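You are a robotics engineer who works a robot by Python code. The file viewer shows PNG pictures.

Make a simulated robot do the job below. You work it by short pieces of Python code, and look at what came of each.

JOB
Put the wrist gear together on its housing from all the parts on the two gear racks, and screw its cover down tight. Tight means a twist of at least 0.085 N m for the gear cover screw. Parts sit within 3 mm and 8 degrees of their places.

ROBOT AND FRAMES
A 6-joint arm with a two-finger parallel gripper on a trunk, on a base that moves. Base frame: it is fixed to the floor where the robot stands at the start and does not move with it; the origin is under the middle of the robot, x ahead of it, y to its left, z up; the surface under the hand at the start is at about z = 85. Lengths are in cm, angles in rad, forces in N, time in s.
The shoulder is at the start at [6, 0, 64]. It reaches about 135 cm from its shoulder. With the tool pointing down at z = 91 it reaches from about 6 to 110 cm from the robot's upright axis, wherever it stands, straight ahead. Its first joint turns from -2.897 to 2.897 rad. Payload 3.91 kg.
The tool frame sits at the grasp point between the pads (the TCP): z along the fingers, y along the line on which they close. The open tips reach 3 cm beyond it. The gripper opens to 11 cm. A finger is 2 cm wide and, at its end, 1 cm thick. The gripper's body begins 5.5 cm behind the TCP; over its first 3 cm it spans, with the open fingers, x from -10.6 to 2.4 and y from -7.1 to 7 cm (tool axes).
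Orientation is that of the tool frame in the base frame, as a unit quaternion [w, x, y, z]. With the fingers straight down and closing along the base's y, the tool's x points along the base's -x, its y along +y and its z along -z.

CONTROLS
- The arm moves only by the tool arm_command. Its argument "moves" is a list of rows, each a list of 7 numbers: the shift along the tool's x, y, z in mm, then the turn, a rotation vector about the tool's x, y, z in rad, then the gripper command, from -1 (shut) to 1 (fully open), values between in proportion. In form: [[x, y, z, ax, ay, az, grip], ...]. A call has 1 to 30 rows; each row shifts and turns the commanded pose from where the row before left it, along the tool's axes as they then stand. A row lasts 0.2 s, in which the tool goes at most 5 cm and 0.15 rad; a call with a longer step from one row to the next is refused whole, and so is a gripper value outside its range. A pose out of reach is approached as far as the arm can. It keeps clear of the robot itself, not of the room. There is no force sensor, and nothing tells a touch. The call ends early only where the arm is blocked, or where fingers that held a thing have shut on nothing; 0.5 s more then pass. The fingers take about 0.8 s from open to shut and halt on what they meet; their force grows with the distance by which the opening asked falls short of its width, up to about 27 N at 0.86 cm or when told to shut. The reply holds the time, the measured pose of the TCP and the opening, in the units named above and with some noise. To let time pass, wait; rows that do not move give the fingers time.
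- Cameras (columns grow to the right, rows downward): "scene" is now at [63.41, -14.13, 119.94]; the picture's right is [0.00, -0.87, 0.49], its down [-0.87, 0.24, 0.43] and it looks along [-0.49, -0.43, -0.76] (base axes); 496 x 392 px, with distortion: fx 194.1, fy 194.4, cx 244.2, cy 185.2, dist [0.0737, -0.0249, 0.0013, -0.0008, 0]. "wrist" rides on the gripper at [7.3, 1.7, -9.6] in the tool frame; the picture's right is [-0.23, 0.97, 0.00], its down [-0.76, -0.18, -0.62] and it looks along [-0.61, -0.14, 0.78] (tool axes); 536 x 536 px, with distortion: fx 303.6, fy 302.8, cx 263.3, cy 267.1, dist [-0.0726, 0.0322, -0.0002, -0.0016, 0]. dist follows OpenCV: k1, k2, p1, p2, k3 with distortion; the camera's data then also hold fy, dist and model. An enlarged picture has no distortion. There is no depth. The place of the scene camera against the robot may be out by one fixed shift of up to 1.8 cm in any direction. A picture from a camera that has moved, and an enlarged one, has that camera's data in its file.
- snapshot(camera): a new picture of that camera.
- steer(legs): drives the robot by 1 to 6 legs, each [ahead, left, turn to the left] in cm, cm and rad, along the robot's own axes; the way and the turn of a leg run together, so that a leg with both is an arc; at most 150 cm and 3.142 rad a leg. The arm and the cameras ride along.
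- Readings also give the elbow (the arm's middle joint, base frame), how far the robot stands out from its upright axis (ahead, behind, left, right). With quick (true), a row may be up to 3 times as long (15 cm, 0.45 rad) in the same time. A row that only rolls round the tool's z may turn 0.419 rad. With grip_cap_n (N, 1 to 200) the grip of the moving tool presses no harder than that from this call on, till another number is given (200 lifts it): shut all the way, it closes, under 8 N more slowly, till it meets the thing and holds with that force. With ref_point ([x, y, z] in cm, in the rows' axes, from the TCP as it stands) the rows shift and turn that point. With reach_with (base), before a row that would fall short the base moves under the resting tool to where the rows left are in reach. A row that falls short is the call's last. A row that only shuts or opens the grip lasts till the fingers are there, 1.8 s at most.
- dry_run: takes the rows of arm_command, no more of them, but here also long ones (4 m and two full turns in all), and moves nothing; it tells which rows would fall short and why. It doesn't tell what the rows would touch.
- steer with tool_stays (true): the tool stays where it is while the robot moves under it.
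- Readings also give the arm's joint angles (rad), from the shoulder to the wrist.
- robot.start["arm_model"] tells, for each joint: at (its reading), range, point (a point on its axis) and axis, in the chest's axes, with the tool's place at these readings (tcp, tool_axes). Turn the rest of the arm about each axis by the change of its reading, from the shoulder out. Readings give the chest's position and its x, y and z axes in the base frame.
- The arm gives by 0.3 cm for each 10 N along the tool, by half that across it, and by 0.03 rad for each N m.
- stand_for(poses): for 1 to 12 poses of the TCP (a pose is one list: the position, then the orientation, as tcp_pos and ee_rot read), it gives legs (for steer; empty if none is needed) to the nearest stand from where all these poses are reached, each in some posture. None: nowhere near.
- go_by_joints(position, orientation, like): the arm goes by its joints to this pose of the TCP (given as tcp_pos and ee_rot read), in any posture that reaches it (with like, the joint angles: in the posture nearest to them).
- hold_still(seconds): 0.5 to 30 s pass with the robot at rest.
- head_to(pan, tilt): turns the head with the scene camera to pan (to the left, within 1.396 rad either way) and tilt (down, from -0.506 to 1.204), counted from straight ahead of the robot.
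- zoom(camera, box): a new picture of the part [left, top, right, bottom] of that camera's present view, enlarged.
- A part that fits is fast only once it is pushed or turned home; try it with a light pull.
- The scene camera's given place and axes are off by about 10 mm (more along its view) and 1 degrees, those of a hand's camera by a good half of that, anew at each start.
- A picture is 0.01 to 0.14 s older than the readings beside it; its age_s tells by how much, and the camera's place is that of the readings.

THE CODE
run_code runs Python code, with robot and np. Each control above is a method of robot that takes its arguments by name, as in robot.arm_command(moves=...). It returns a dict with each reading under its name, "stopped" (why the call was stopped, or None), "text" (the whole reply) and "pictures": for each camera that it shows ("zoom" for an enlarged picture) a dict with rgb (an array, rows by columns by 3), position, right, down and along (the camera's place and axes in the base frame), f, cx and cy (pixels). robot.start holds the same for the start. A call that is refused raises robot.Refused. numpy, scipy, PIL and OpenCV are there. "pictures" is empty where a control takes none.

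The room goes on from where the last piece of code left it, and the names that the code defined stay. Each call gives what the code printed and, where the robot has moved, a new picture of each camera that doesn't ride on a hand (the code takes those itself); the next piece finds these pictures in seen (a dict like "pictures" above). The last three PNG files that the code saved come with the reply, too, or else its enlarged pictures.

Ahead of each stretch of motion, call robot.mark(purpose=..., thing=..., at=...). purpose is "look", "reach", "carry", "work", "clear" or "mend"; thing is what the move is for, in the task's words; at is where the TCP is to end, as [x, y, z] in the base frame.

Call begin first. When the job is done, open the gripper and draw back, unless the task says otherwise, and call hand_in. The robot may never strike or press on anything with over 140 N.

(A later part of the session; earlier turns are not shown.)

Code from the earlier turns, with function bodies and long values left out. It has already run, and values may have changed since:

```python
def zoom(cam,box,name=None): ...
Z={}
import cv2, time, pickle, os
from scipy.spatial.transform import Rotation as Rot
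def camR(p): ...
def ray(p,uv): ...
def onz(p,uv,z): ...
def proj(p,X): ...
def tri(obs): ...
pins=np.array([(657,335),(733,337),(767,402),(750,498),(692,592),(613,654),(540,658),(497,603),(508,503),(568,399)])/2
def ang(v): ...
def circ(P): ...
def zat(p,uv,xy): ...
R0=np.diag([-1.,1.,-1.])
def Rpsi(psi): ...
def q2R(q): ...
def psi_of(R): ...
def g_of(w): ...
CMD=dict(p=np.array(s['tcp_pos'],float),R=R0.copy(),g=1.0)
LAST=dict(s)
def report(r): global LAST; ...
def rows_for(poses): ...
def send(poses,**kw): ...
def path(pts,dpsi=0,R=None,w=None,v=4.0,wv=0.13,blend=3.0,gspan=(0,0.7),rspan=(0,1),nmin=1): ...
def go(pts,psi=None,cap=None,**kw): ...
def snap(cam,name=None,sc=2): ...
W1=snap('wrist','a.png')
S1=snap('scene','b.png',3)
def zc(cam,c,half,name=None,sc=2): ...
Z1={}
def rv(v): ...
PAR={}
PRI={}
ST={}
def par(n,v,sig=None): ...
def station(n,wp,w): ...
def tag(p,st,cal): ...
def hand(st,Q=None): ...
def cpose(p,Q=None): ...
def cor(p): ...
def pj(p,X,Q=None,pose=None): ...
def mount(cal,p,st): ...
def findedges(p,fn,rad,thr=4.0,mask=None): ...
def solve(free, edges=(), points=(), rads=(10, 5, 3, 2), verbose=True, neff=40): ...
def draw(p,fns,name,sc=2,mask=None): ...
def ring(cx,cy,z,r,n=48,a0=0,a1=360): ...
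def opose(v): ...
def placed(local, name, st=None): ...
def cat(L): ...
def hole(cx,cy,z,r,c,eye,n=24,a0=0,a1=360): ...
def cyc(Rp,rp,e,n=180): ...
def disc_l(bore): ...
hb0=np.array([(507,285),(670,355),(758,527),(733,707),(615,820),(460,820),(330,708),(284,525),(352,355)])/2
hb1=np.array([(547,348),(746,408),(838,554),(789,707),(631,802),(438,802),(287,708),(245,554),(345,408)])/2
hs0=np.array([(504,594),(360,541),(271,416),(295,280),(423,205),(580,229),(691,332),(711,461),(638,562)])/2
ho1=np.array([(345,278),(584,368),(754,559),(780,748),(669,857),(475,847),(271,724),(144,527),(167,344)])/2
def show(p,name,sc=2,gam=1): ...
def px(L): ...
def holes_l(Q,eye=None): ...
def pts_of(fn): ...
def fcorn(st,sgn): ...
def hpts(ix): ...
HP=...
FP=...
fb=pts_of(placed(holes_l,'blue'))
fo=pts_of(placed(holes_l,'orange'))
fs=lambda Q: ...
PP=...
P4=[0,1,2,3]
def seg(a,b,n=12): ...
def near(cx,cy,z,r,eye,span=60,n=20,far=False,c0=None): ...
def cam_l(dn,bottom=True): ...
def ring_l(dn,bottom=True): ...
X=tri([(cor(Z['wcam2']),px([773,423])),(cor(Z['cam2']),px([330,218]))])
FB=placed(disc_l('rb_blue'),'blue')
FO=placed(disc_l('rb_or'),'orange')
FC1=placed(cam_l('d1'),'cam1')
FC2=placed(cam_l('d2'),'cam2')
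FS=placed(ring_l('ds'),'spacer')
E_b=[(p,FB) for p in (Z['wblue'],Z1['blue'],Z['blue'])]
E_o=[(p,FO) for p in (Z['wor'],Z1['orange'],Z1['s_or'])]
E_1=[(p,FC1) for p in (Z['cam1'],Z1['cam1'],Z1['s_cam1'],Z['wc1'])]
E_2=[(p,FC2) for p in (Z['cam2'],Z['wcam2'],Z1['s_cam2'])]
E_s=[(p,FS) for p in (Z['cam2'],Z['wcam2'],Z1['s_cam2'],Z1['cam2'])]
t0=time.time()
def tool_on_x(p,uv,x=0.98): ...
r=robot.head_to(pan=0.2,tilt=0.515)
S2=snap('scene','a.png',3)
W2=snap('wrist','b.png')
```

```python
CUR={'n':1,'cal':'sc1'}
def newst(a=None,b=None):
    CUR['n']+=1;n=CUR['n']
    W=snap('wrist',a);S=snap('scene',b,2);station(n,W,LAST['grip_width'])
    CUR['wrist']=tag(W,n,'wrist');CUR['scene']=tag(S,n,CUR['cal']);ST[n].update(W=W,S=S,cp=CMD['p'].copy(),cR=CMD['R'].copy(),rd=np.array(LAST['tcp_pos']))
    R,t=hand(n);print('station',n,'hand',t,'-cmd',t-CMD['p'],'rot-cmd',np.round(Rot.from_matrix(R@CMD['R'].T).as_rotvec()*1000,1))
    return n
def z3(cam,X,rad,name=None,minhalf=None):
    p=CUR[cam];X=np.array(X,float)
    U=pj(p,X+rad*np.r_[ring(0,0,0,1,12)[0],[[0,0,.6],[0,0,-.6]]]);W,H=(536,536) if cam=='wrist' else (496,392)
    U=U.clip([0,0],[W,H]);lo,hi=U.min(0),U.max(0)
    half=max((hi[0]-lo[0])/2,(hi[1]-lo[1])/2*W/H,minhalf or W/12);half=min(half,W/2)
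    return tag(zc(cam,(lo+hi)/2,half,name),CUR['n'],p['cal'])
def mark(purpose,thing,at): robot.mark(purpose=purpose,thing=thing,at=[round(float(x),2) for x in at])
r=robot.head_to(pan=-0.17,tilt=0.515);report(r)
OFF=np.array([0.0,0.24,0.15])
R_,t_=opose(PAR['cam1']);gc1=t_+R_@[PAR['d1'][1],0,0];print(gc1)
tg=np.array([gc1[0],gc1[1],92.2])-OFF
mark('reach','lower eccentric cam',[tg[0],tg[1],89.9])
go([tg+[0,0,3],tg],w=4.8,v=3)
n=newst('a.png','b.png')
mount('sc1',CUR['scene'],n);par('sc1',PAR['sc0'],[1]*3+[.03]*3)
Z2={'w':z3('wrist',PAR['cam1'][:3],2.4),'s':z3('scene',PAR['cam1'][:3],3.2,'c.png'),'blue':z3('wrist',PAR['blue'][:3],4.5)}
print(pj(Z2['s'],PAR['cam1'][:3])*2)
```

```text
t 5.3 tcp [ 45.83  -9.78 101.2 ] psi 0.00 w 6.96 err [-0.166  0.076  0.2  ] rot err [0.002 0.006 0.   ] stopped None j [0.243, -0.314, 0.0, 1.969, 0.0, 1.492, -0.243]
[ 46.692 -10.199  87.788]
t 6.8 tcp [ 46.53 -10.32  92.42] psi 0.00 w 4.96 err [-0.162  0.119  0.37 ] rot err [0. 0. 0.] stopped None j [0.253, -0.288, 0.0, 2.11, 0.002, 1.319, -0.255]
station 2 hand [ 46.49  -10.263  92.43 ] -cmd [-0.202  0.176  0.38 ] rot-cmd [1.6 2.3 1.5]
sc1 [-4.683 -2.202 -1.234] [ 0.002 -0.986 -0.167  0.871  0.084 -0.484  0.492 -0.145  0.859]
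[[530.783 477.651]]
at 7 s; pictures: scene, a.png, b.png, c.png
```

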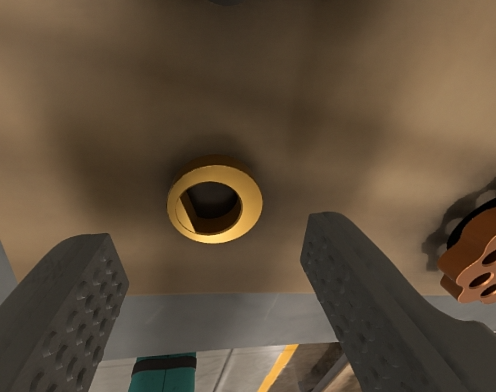

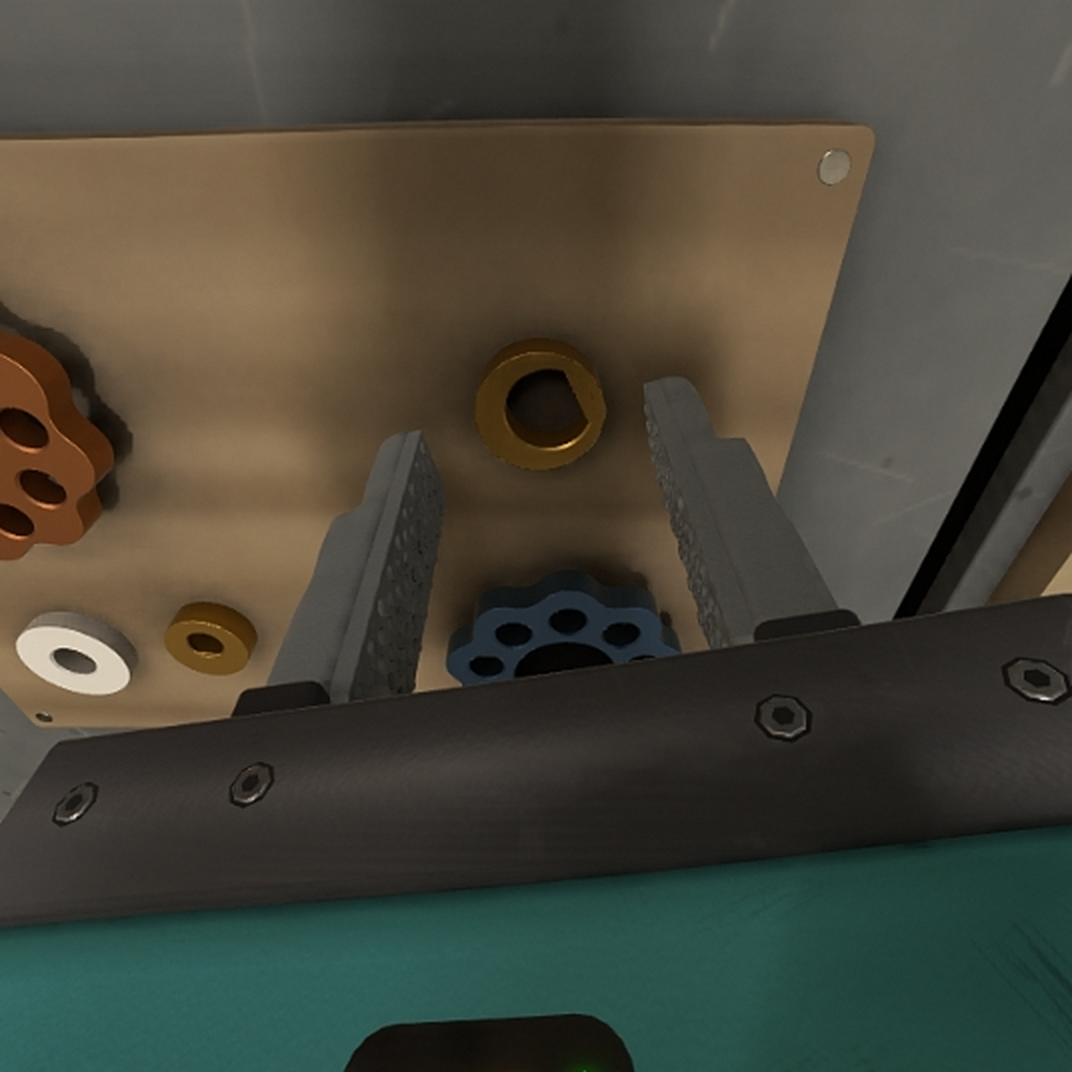

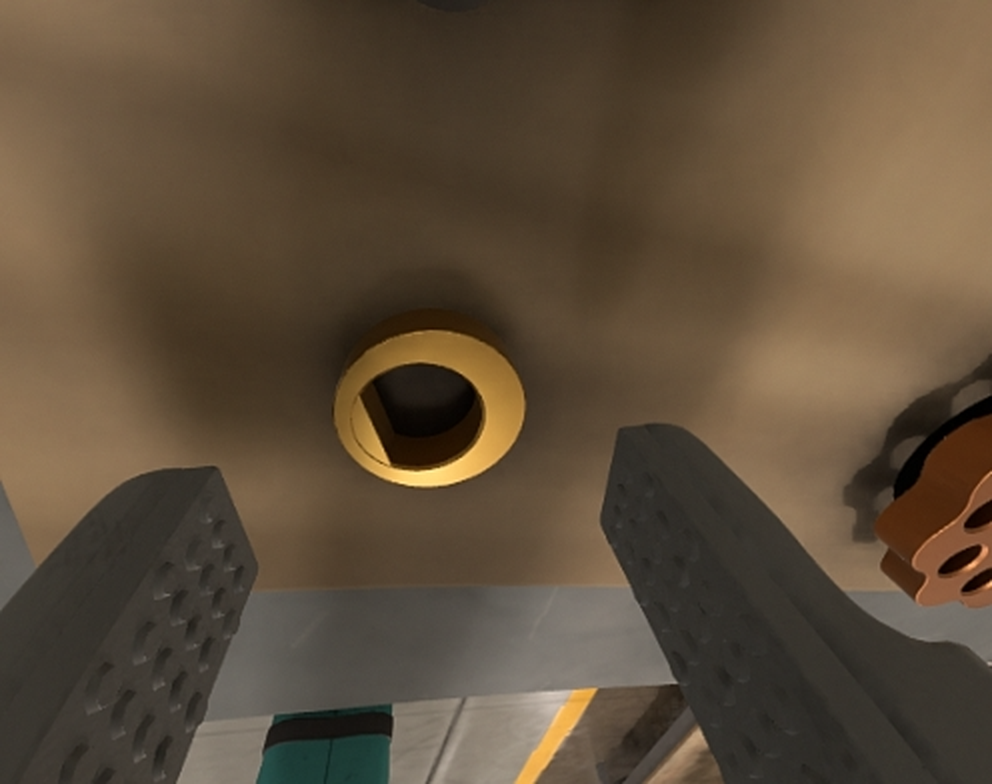

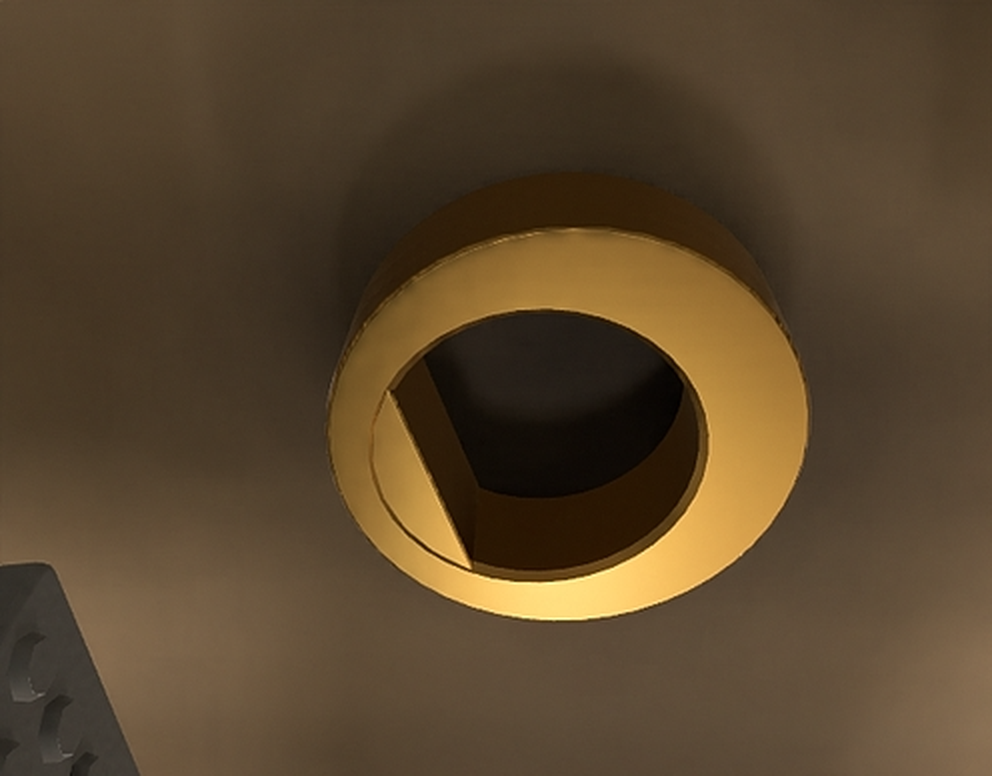

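```python
Z2['sl']=tag(zc('scene',(115,260),42,'a.png'),2,'sc1');Z2['sr']=tag(zc('scene',(310,240),42,'b.png'),2,'sc1')
Z2['so']=tag(zc('scene',(460,260),55),2,'sc1')
Z2['wo']=z3('wrist',PAR['orange'][:3],4.3);Z2['ws']=tag(zc('wrist',(68,325),65),2,'wrist')
Z2['wf']=tag(zc('wrist',(270,220),75,'c.png'),2,'wrist')
```

```text
at 7 s; pictures: a.png, b.png, c.png
```

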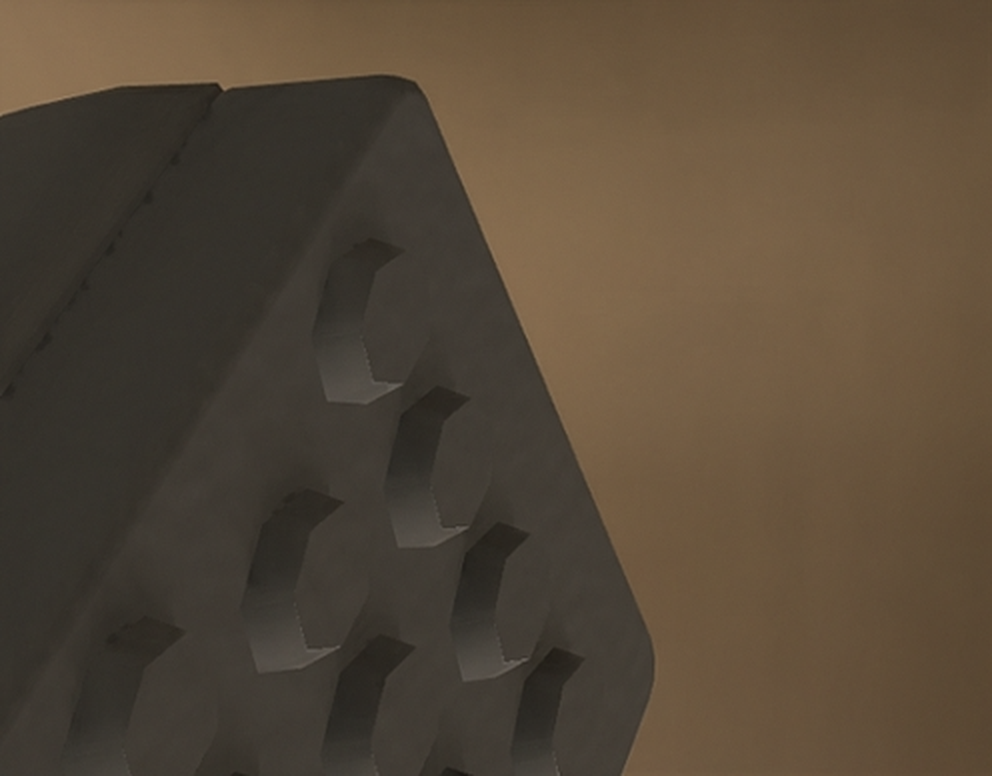

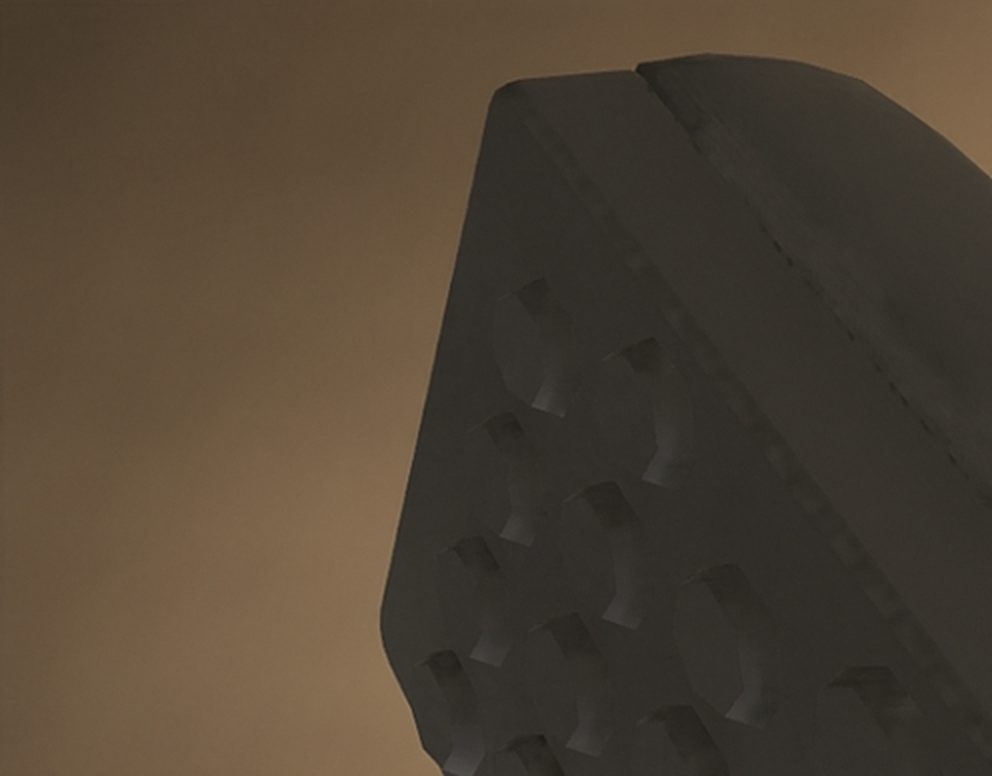

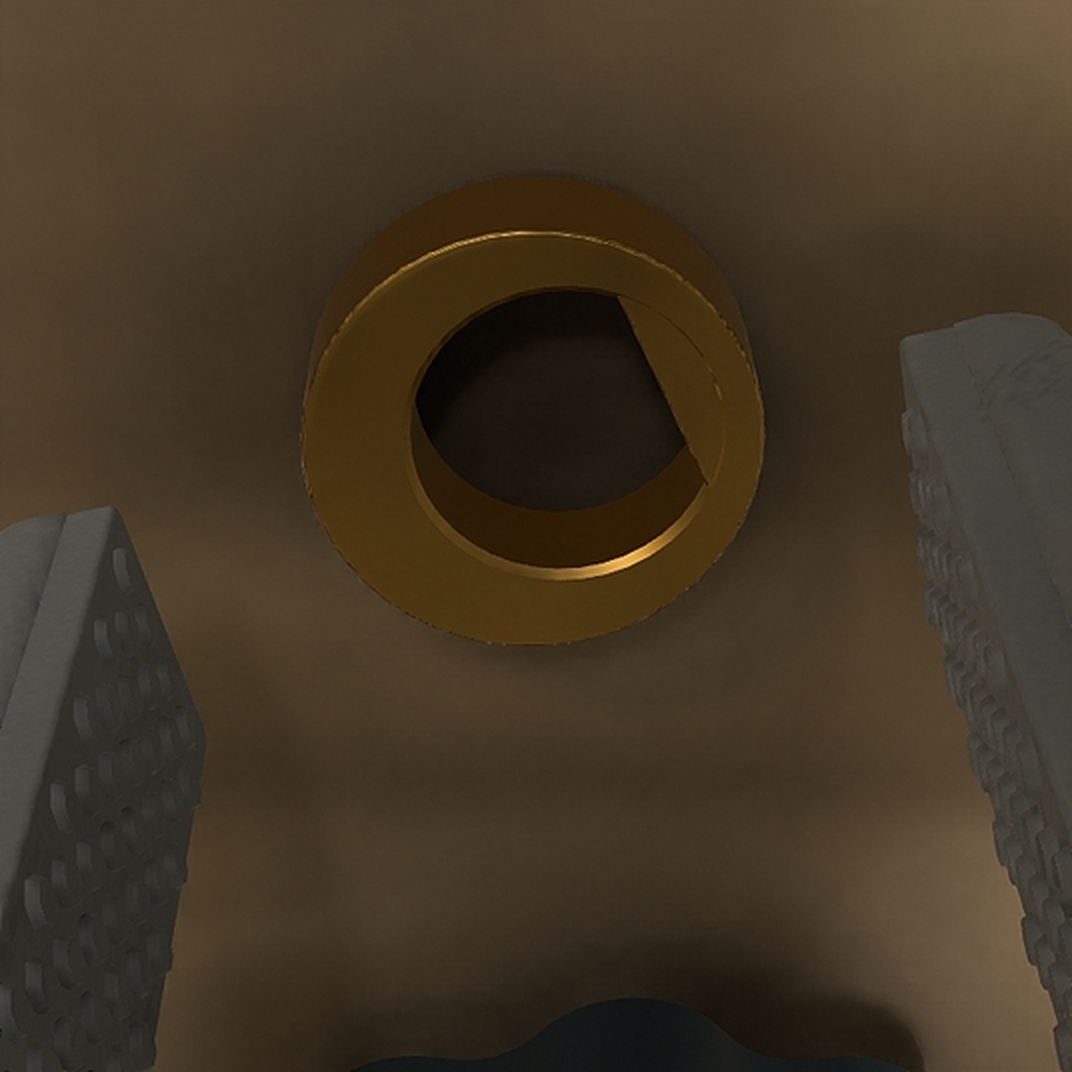

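```python
def fcorn(st,sgn,ix=(0,1)):
    if 'dw%d'%st not in PAR: par('dw%d'%st,[0],[.06])
    def f(Q):
        R,t=hand(st,Q);hw,z,dy=Q['fing'];y=sgn*((ST[st]['w']+Q['dw%d'%st][0])/2+dy)
        return (np.array([[hw,y,z],[-hw,y,z]])@R.T+t)[list(ix)]
    return f
FP=[(Z['lf'],fcorn(0,-1),px([(660,250),(842,578)]),2),(Z['rf'],fcorn(0,1),px([(224,268),(209,660)]),2),(Z1['lf'],fcorn(1,-1),px([(664,234),(835,612)]),2),(Z1['rf'],fcorn(1,1,[0]),px([(170,225)]),2),
 (Z2['sl'],fcorn(2,1),px([(659,660),(418,72)]),3),(Z2['sr'],fcorn(2,-1),px([(377,630),(497,82)]),3),(Z2['wf'],fcorn(2,-1),px([(113,505),(207,742)]),1.5),(Z2['wf'],fcorn(2,1,[0]),px([(900,337)]),1.5)]
def boxhit(o,D,lo,hi):
    with np.errstate(divide='ignore',invalid='ignore'):
        t1=(np.array(lo)-o)/D;t2=(np.array(hi)-o)/D
    a=np.minimum(t1,t2).max(1);b=np.maximum(t1,t2).min(1);return (a<b)&(b>0)&(a<1)
def hmask(p,X,eye):
    R,t=hand(p['st']);o=R.T@(eye-t);D=(X-eye)@R;h=ST[p['st']]['w']/2;hid=np.zeros(len(X),bool)
    for lo,hi in (([-1.08,h-.08,-6],[1.08,h+1.15,3.08]),([-1.08,-h-1.15,-6],[1.08,-h+.08,3.08]),([-1.1,h,-6],[1.1,h+1.65,.3]),([-1.1,-h-1.65,-6],[1.1,-h,.3]),([-10,-7.5,-8],[2.45,7.5,-5.2])):
        hid|=boxhit(o,D,lo,hi)
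    return ~hid
HM=dict(mask=hmask)
solve(['sc1'],points=FP[4:6]+[(Z2['s'],lambda Q:Q['cam1'][:3],px([539,454]),4)])
E2=[(Z2['w'],FC1,HM),(Z2['s'],FC1,HM),(Z2['so'],FO,HM),(Z2['wo'],FO,HM),(Z2['ws'],FS,HM),(Z2['ws'],FC2,HM),(Z2['blue'],FB,HM)]
solve(['st2'],[E2[i] for i in (0,3,4,5,6)],rads=(16,8,4))
solve(['sc1'],E2[1:3],FP[4:6],rads=(20,10,4))
BASEFREE=['wrist','sc0','sc1','st0','st1','st2','dw0','dw1','dw2','fing',('blue',P4),('orange',P4),('hous',P4),'hd',('spacer',[0,1,2]),'disc',('cam1',P4),('d1',[0,1,2,3,4]),('cam2',P4),('d2',[0,1,2,3,4]),('ds',[0,1,2]),'rb_blue','rb_or']
EA=E_b+E_o+E_1+E_2+E_s+E2
O=solve(BASEFREE,EA,HP+FP,rads=(4,2))
draw(Z2['s'],[FC1],'a.png');draw(Z2['so'],[FO],'b.png',mask=hmask);draw(CUR['wrist'],[FC1,FC2,FS,FO,FB],'c.png',mask=hmask)
```

```text
sc1 [ 0.3171  2.2101  0.1677 -0.0099  0.0054 -0.0182] +- [0.036 0.073 0.039 0.008 0.008 0.007]
edges []
pts [2.3, 1.8, 0.6]
st2 [ 0.0645  0.0331 -0.0067  0.0005 -0.0018 -0.001 ] +- [0.005 0.004 0.005 0.    0.    0.   ]
edges [(140, 0.49), (56, 0.32), (116, 0.22), (140, 0.67), (86, 0.34)]
sc1 [ 0.3922  2.1716  0.1322 -0.0148  0.002  -0.0152] +- [0.007 0.005 0.006 0.001 0.001 0.   ]
edges [(138, 0.34), (49, 0.84)]
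pts [17.0, 13.1]
wrist [-0.1485 -0.3156  0.1686  0.0021 -0.0059 -0.0016] +- [0.017 0.017 0.037 0.001 0.001 0.001]
sc0 [ 0.2177  2.1143  0.362  -0.0151  0.0023 -0.0158] +- [0.012 0.011 0.033 0.001 0.001 0.001]
sc1 [ 0.3725  2.1702  0.1506 -0.0139 -0.0029 -0.0148] +- [0.012 0.009 0.032 0.001 0.001 0.001]
st0 [ 0.0005 -0.0156 -0.0015 -0.0017  0.0002 -0.0008] +- [0.025 0.023 0.027 0.001 0.001 0.001]
st1 [-0.0351 -0.0019  0.0069  0.0013  0.0006  0.0015] +- [0.02  0.019 0.018 0.001 0.001 0.001]
st2 [ 0.0346  0.0175 -0.0054  0.0004 -0.0008 -0.0006] +- [0.02  0.02  0.024 0.001 0.001 0.001]
dw0 [-0.0137] +- [0.036]
dw1 [0.0156] +- [0.035]
dw2 [0.0183] +- [0.034]
fing [0.9632 2.9996 0.0779] +- [0.005 0.03  0.017]
blue [ 56.1331 -11.416   88.6907 166.7857   0.       0.    ] +- [0.023 0.024 0.041 0.085]
orange [ 43.2579 -25.5257  88.7368 163.8706   0.       0.    ] +- [0.032 0.034 0.041 0.085]
hous [ 41.9539 -47.5428  91.1811  77.7738   0.       0.    ] +- [0.06  0.075 0.048 0.145]
hd [4.3674 0.4837 6.3911 0.7467] +- [0.014 0.03  0.043 0.022]
spacer [ 52.8742 -29.6172  87.5071   0.       0.       0.    ] +- [0.035 0.04  0.043]
disc [4.4053 0.5716 0.2469 2.7007 0.5835 0.0626] +- [0.025 0.022 0.002 0.004 0.001 0.003]
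cam1 [ 46.6336  -9.9778  87.7203 102.9719   0.       0.    ] +- [0.022 0.022 0.041 0.168]
d1 [ 1.6817 -0.2453  1.1212  0.7993  1.0112  0.05  ] +- [0.003 0.002 0.002 0.003 0.008]
cam2 [ 52.8595 -23.8144  87.7039 -22.9198   0.       0.    ] +- [0.029 0.033 0.042 0.473]
d2 [1.4793 0.26   0.6346 0.453  0.9964 0.05  ] +- [0.003 0.005 0.003 0.005 0.006]
ds [1.9875 0.7693 0.7504 0.05  ] +- [0.003 0.002 0.004]
rb_blue [1.7243] +- [0.004]
rb_or [1.5259] +- [0.003]
edges [(408, 0.39), (408, 0.27), (390, 0.33), (95, 0.23), (240, 0.25), (253, 0.18), (139, 0.23), (137, 0.22), (133, 0.37), (30, 0.45), (140, 0.14), (140, 0.31), (140, 0.29), (112, 0.12), (113, 0.2), (113, 0.15), (115, 0.14), (140, 0.36), (138, 0.27), (48, 0.42), (51, 0.13), (116, 0.18), (140, 0.56), (95, 0.3)]
pts [1.4, 1.4, 1.9, 0.7, 1.6, 1.2, 3.1, 1.5, 1.9, 1.3]
at 7 s; pictures: a.png, b.png, c.png
```

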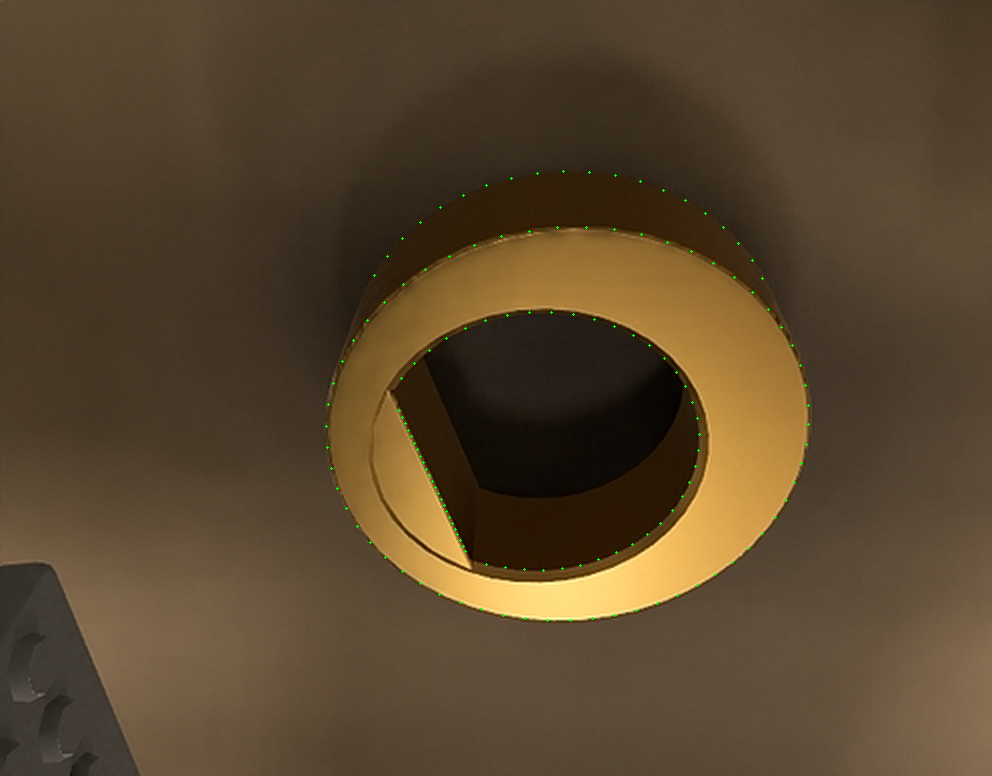

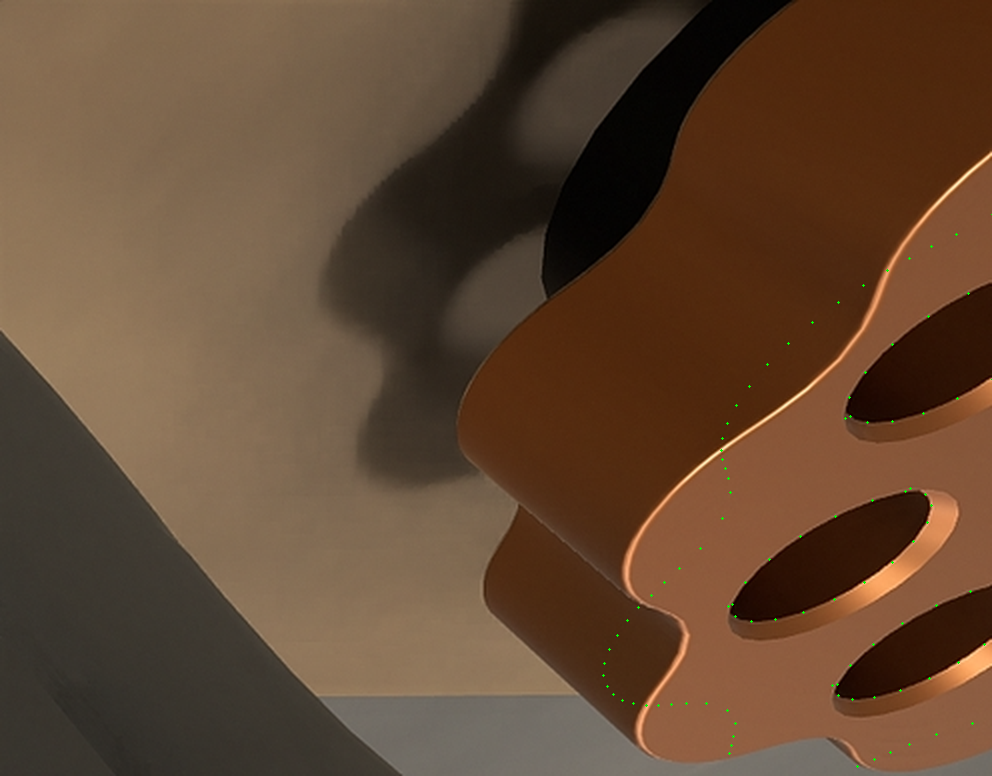

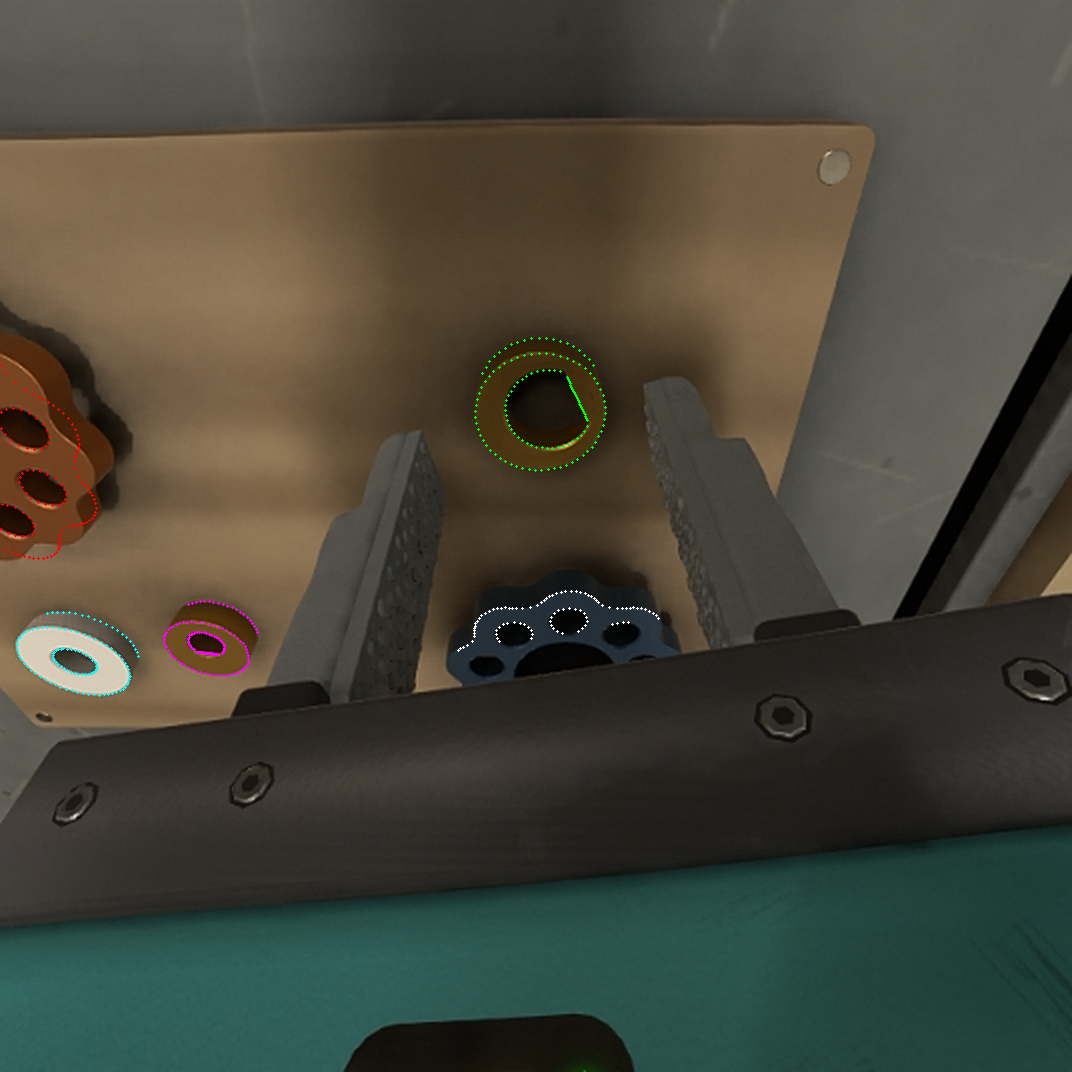

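```python
def disc_l(bore,ph=0):
    Rz=rv([0,0,np.radians(ph)])
    def f(Q,eye):
        Rp,rp,e,Rh,rh,c=Q['disc'];X,T=cyc(Rp,rp,e);L=[(X@Rz.T,T@Rz.T),hole(0,0,0,Q[bore][0],c,eye,48)]
        for k in range(9): a=np.radians(40*k);L.append(hole(Rh*np.cos(a),Rh*np.sin(a),0,rh,c,eye,20))
        return cat(L)
    return f
FOold=FO;FO=placed(disc_l('rb_or',20),'orange')
EA=[(e[0],FO if e[1] is FOold else e[1],*e[2:]) for e in EA]
O=solve(BASEFREE,EA,HP+FP,rads=(4,2),verbose=False)
for k in ('wrist','sc1','orange','cam1','disc'):print(k,PAR[k])
R_,t_=opose(PAR['cam1']);gc1=t_+R_@[PAR['d1'][1],0,0]
d=np.array([gc1[0],gc1[1],gc1[2]-1+0.18+3])-hand(2)[1];print(d)
mark('reach','lower eccentric cam',CMD['p']+d)
go([CMD['p']+d],v=1.2)
n=newst()
za=z3('wrist',gc1,2.2,'a.png');zb=z3('scene',gc1,2.2,'b.png')
solve([('st%d'%n,[0,1,2])],[(za,FC1,HM),(zb,FC1,HM)],rads=(14,6,3));print(hand(n)[1]-gc1)
```

```text
wrist [-0.14  -0.322  0.166  0.002 -0.006 -0.002]
sc1 [ 0.356  2.163  0.158 -0.015 -0.    -0.015]
orange [ 43.26  -25.522  88.72  163.89    0.      0.   ]
cam1 [ 46.636  -9.969  87.722 102.969   0.      0.   ]
disc [4.404 0.569 0.247 2.7   0.583 0.055]
[ 0.155  0.031 -2.527]
t 7.9 tcp [ 46.7  -10.32  89.85] psi 0.00 w 4.96 err [-0.147  0.087  0.327] rot err [0.    0.002 0.   ] stopped None j [0.25, -0.278, 0.0, 2.15, 0.002, 1.269, -0.251]
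station 3 hand [ 46.691 -10.163  89.904] -cmd [-0.157  0.245  0.381] rot-cmd [3.  0.2 1.2]
st3 [-0.0419  0.035  -0.0908  0.      0.      0.    ] +- [0.001 0.001 0.001]
edges [(140, 0.59), (135, 0.52)]
[-0.042  0.081  2.092]
at 8 s; pictures: scene, a.png, b.png
```

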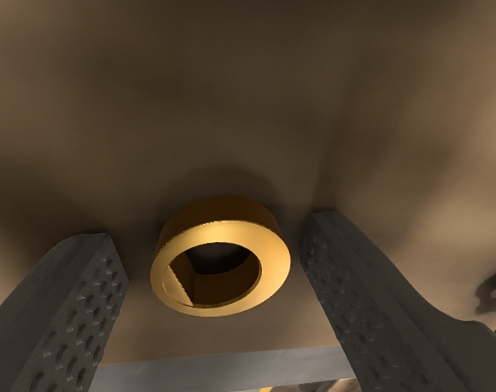

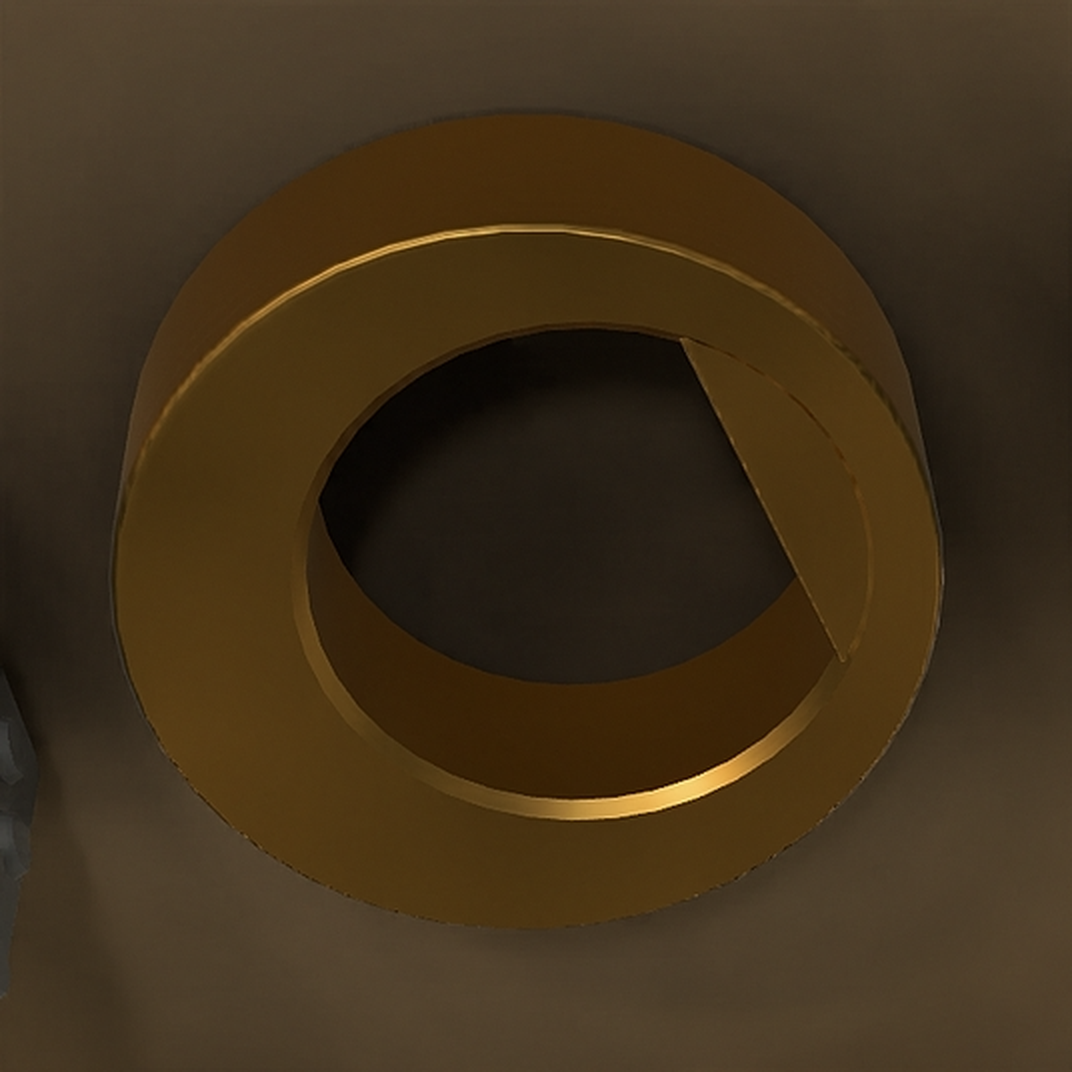

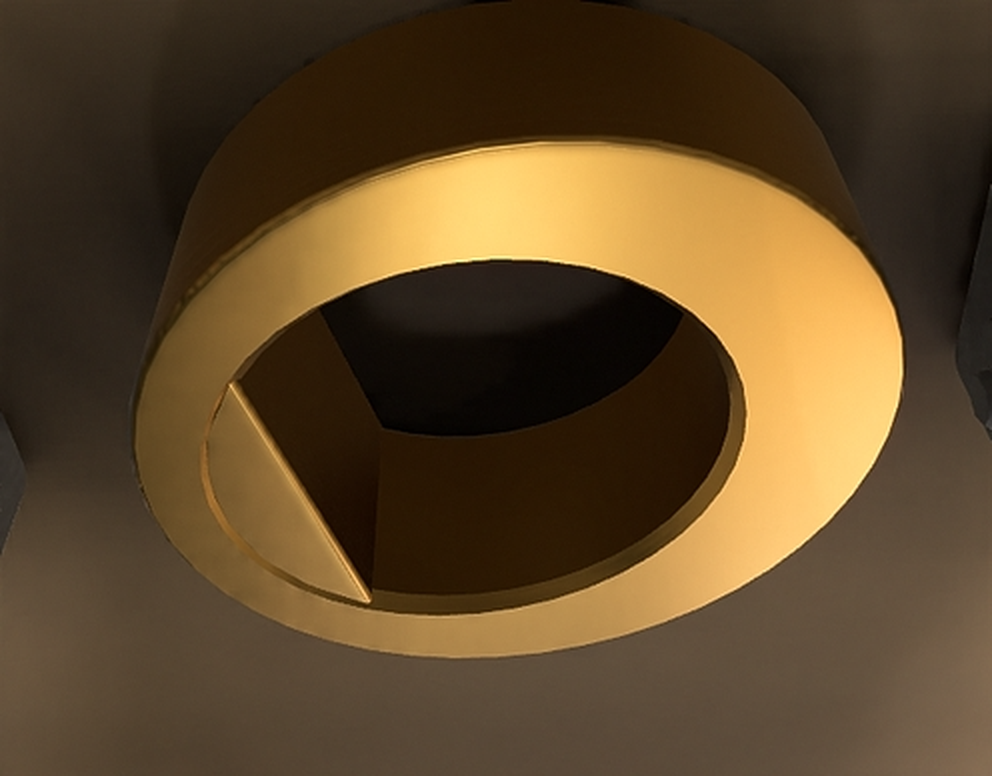

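```python
def grip(w=None,cap=None):
    g=-1.0 if w is None else g_of(w)
    return send([(CMD['p'],CMD['R'],g)],**({} if cap is None else dict(grip_cap_n=cap)))
def station(n,wp,w):
    ST[n]=dict(R=camR(wp),t=np.array(wp['position'],float),w=w)
    par('st%s'%n,np.zeros(6),[.05]*3+[.0015]*3)
for k in range(4): PRI['st%d'%k]=(np.zeros(6),np.array([.05]*3+[.0015]*3))
EA+=[(za,FC1,HM),(zb,FC1,HM)];BASEFREE+=['st3']
grip(cap=15)
tg=np.array([41.9,-47.78,100.5])-[-.1,.22,.3]
mark('carry','lower eccentric cam',[tg[0],tg[1],91.5])
p=CMD['p'];go([[p[0],p[1],99],[tg[0],tg[1]+6,101],tg],psi=-23.5,blend=6,rspan=(.1,1))
n=newst('a.png','b.png')
```

```text
t 9.4 tcp [ 46.67 -10.28  89.84] psi 0.00 w 3.3 err [-0.177  0.127  0.317] rot err [0.002 0.004 0.   ] stopped None j [0.25, -0.278, 0.0, 2.15, 0.002, 1.272, -0.25]
t 13.7 tcp [ 41.82 -48.   100.51] psi -23.65 w 3.3 err [-0.18  0.    0.31] rot err [-0.003  0.005 -0.003] stopped None j [0.93, 0.0, 0.0, 1.693, -0.005, 1.447, -0.518]
station 4 hand [ 41.715 -47.848 100.48 ] -cmd [-0.285  0.152  0.28 ] rot-cmd [-3.4  5.9 -1. ]
at 14 s; pictures: scene, a.png, b.png
```

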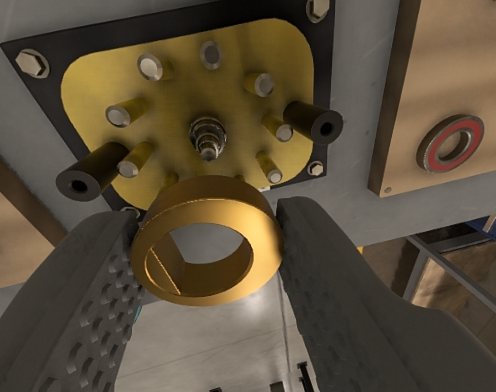

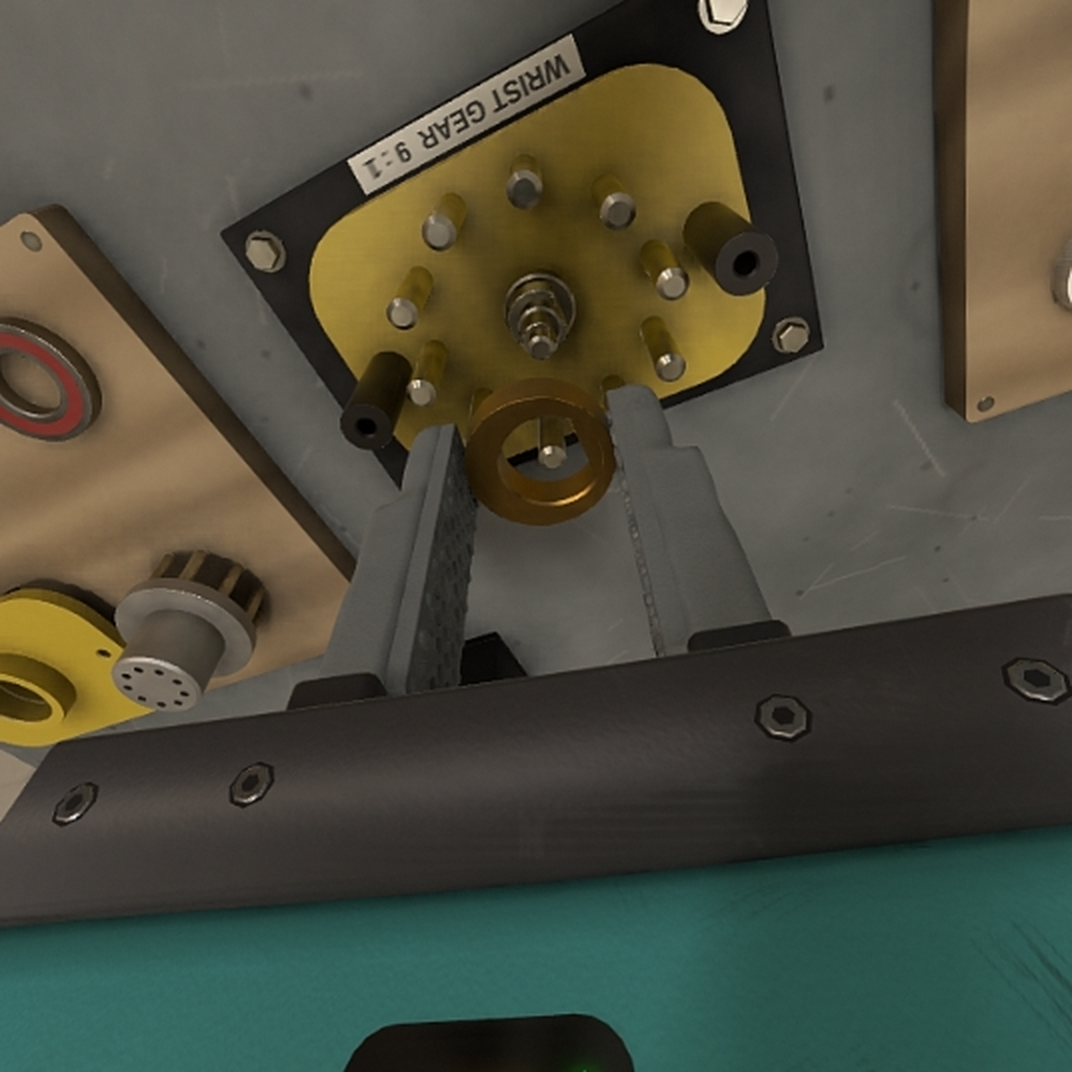

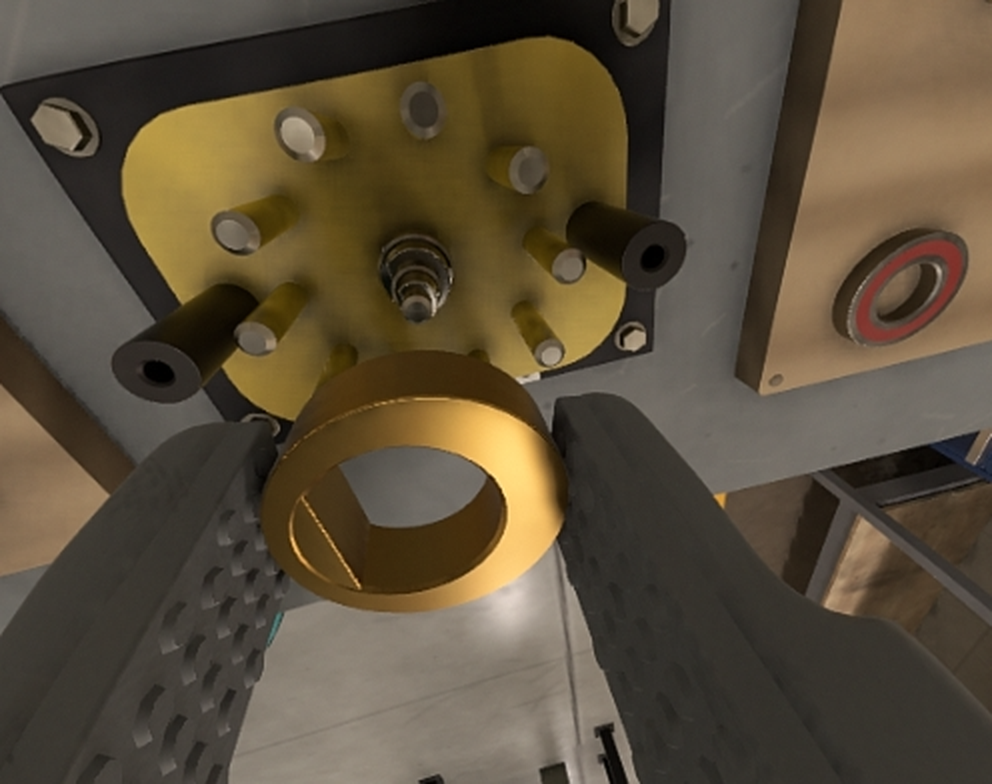

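```python
def zt(cam,c,h,name=None): return tag(zc(cam,c,h,name),CUR['n'],CUR[cam]['cal'])
Z4=dict(wsh=zt('wrist',(270,157),30,'a.png'),ssh=zt('scene',(208,139),35,'b.png'),wl=zt('wrist',(225,150),80),wr=zt('wrist',(320,140),75),
 sl=zt('scene',(140,125),100),sr=zt('scene',(265,115),95),wc=zt('wrist',(270,226),45),sc=zt('scene',(208,240),90),
 wfl=zt('wrist',(92,315),48,'c.png'),wcv=zt('wrist',(40,332),48),wbe=zt('wrist',(40,190),45),sbe=zt('scene',(451,144),45))
```

```text
at 14 s; pictures: a.png, b.png, c.png
```

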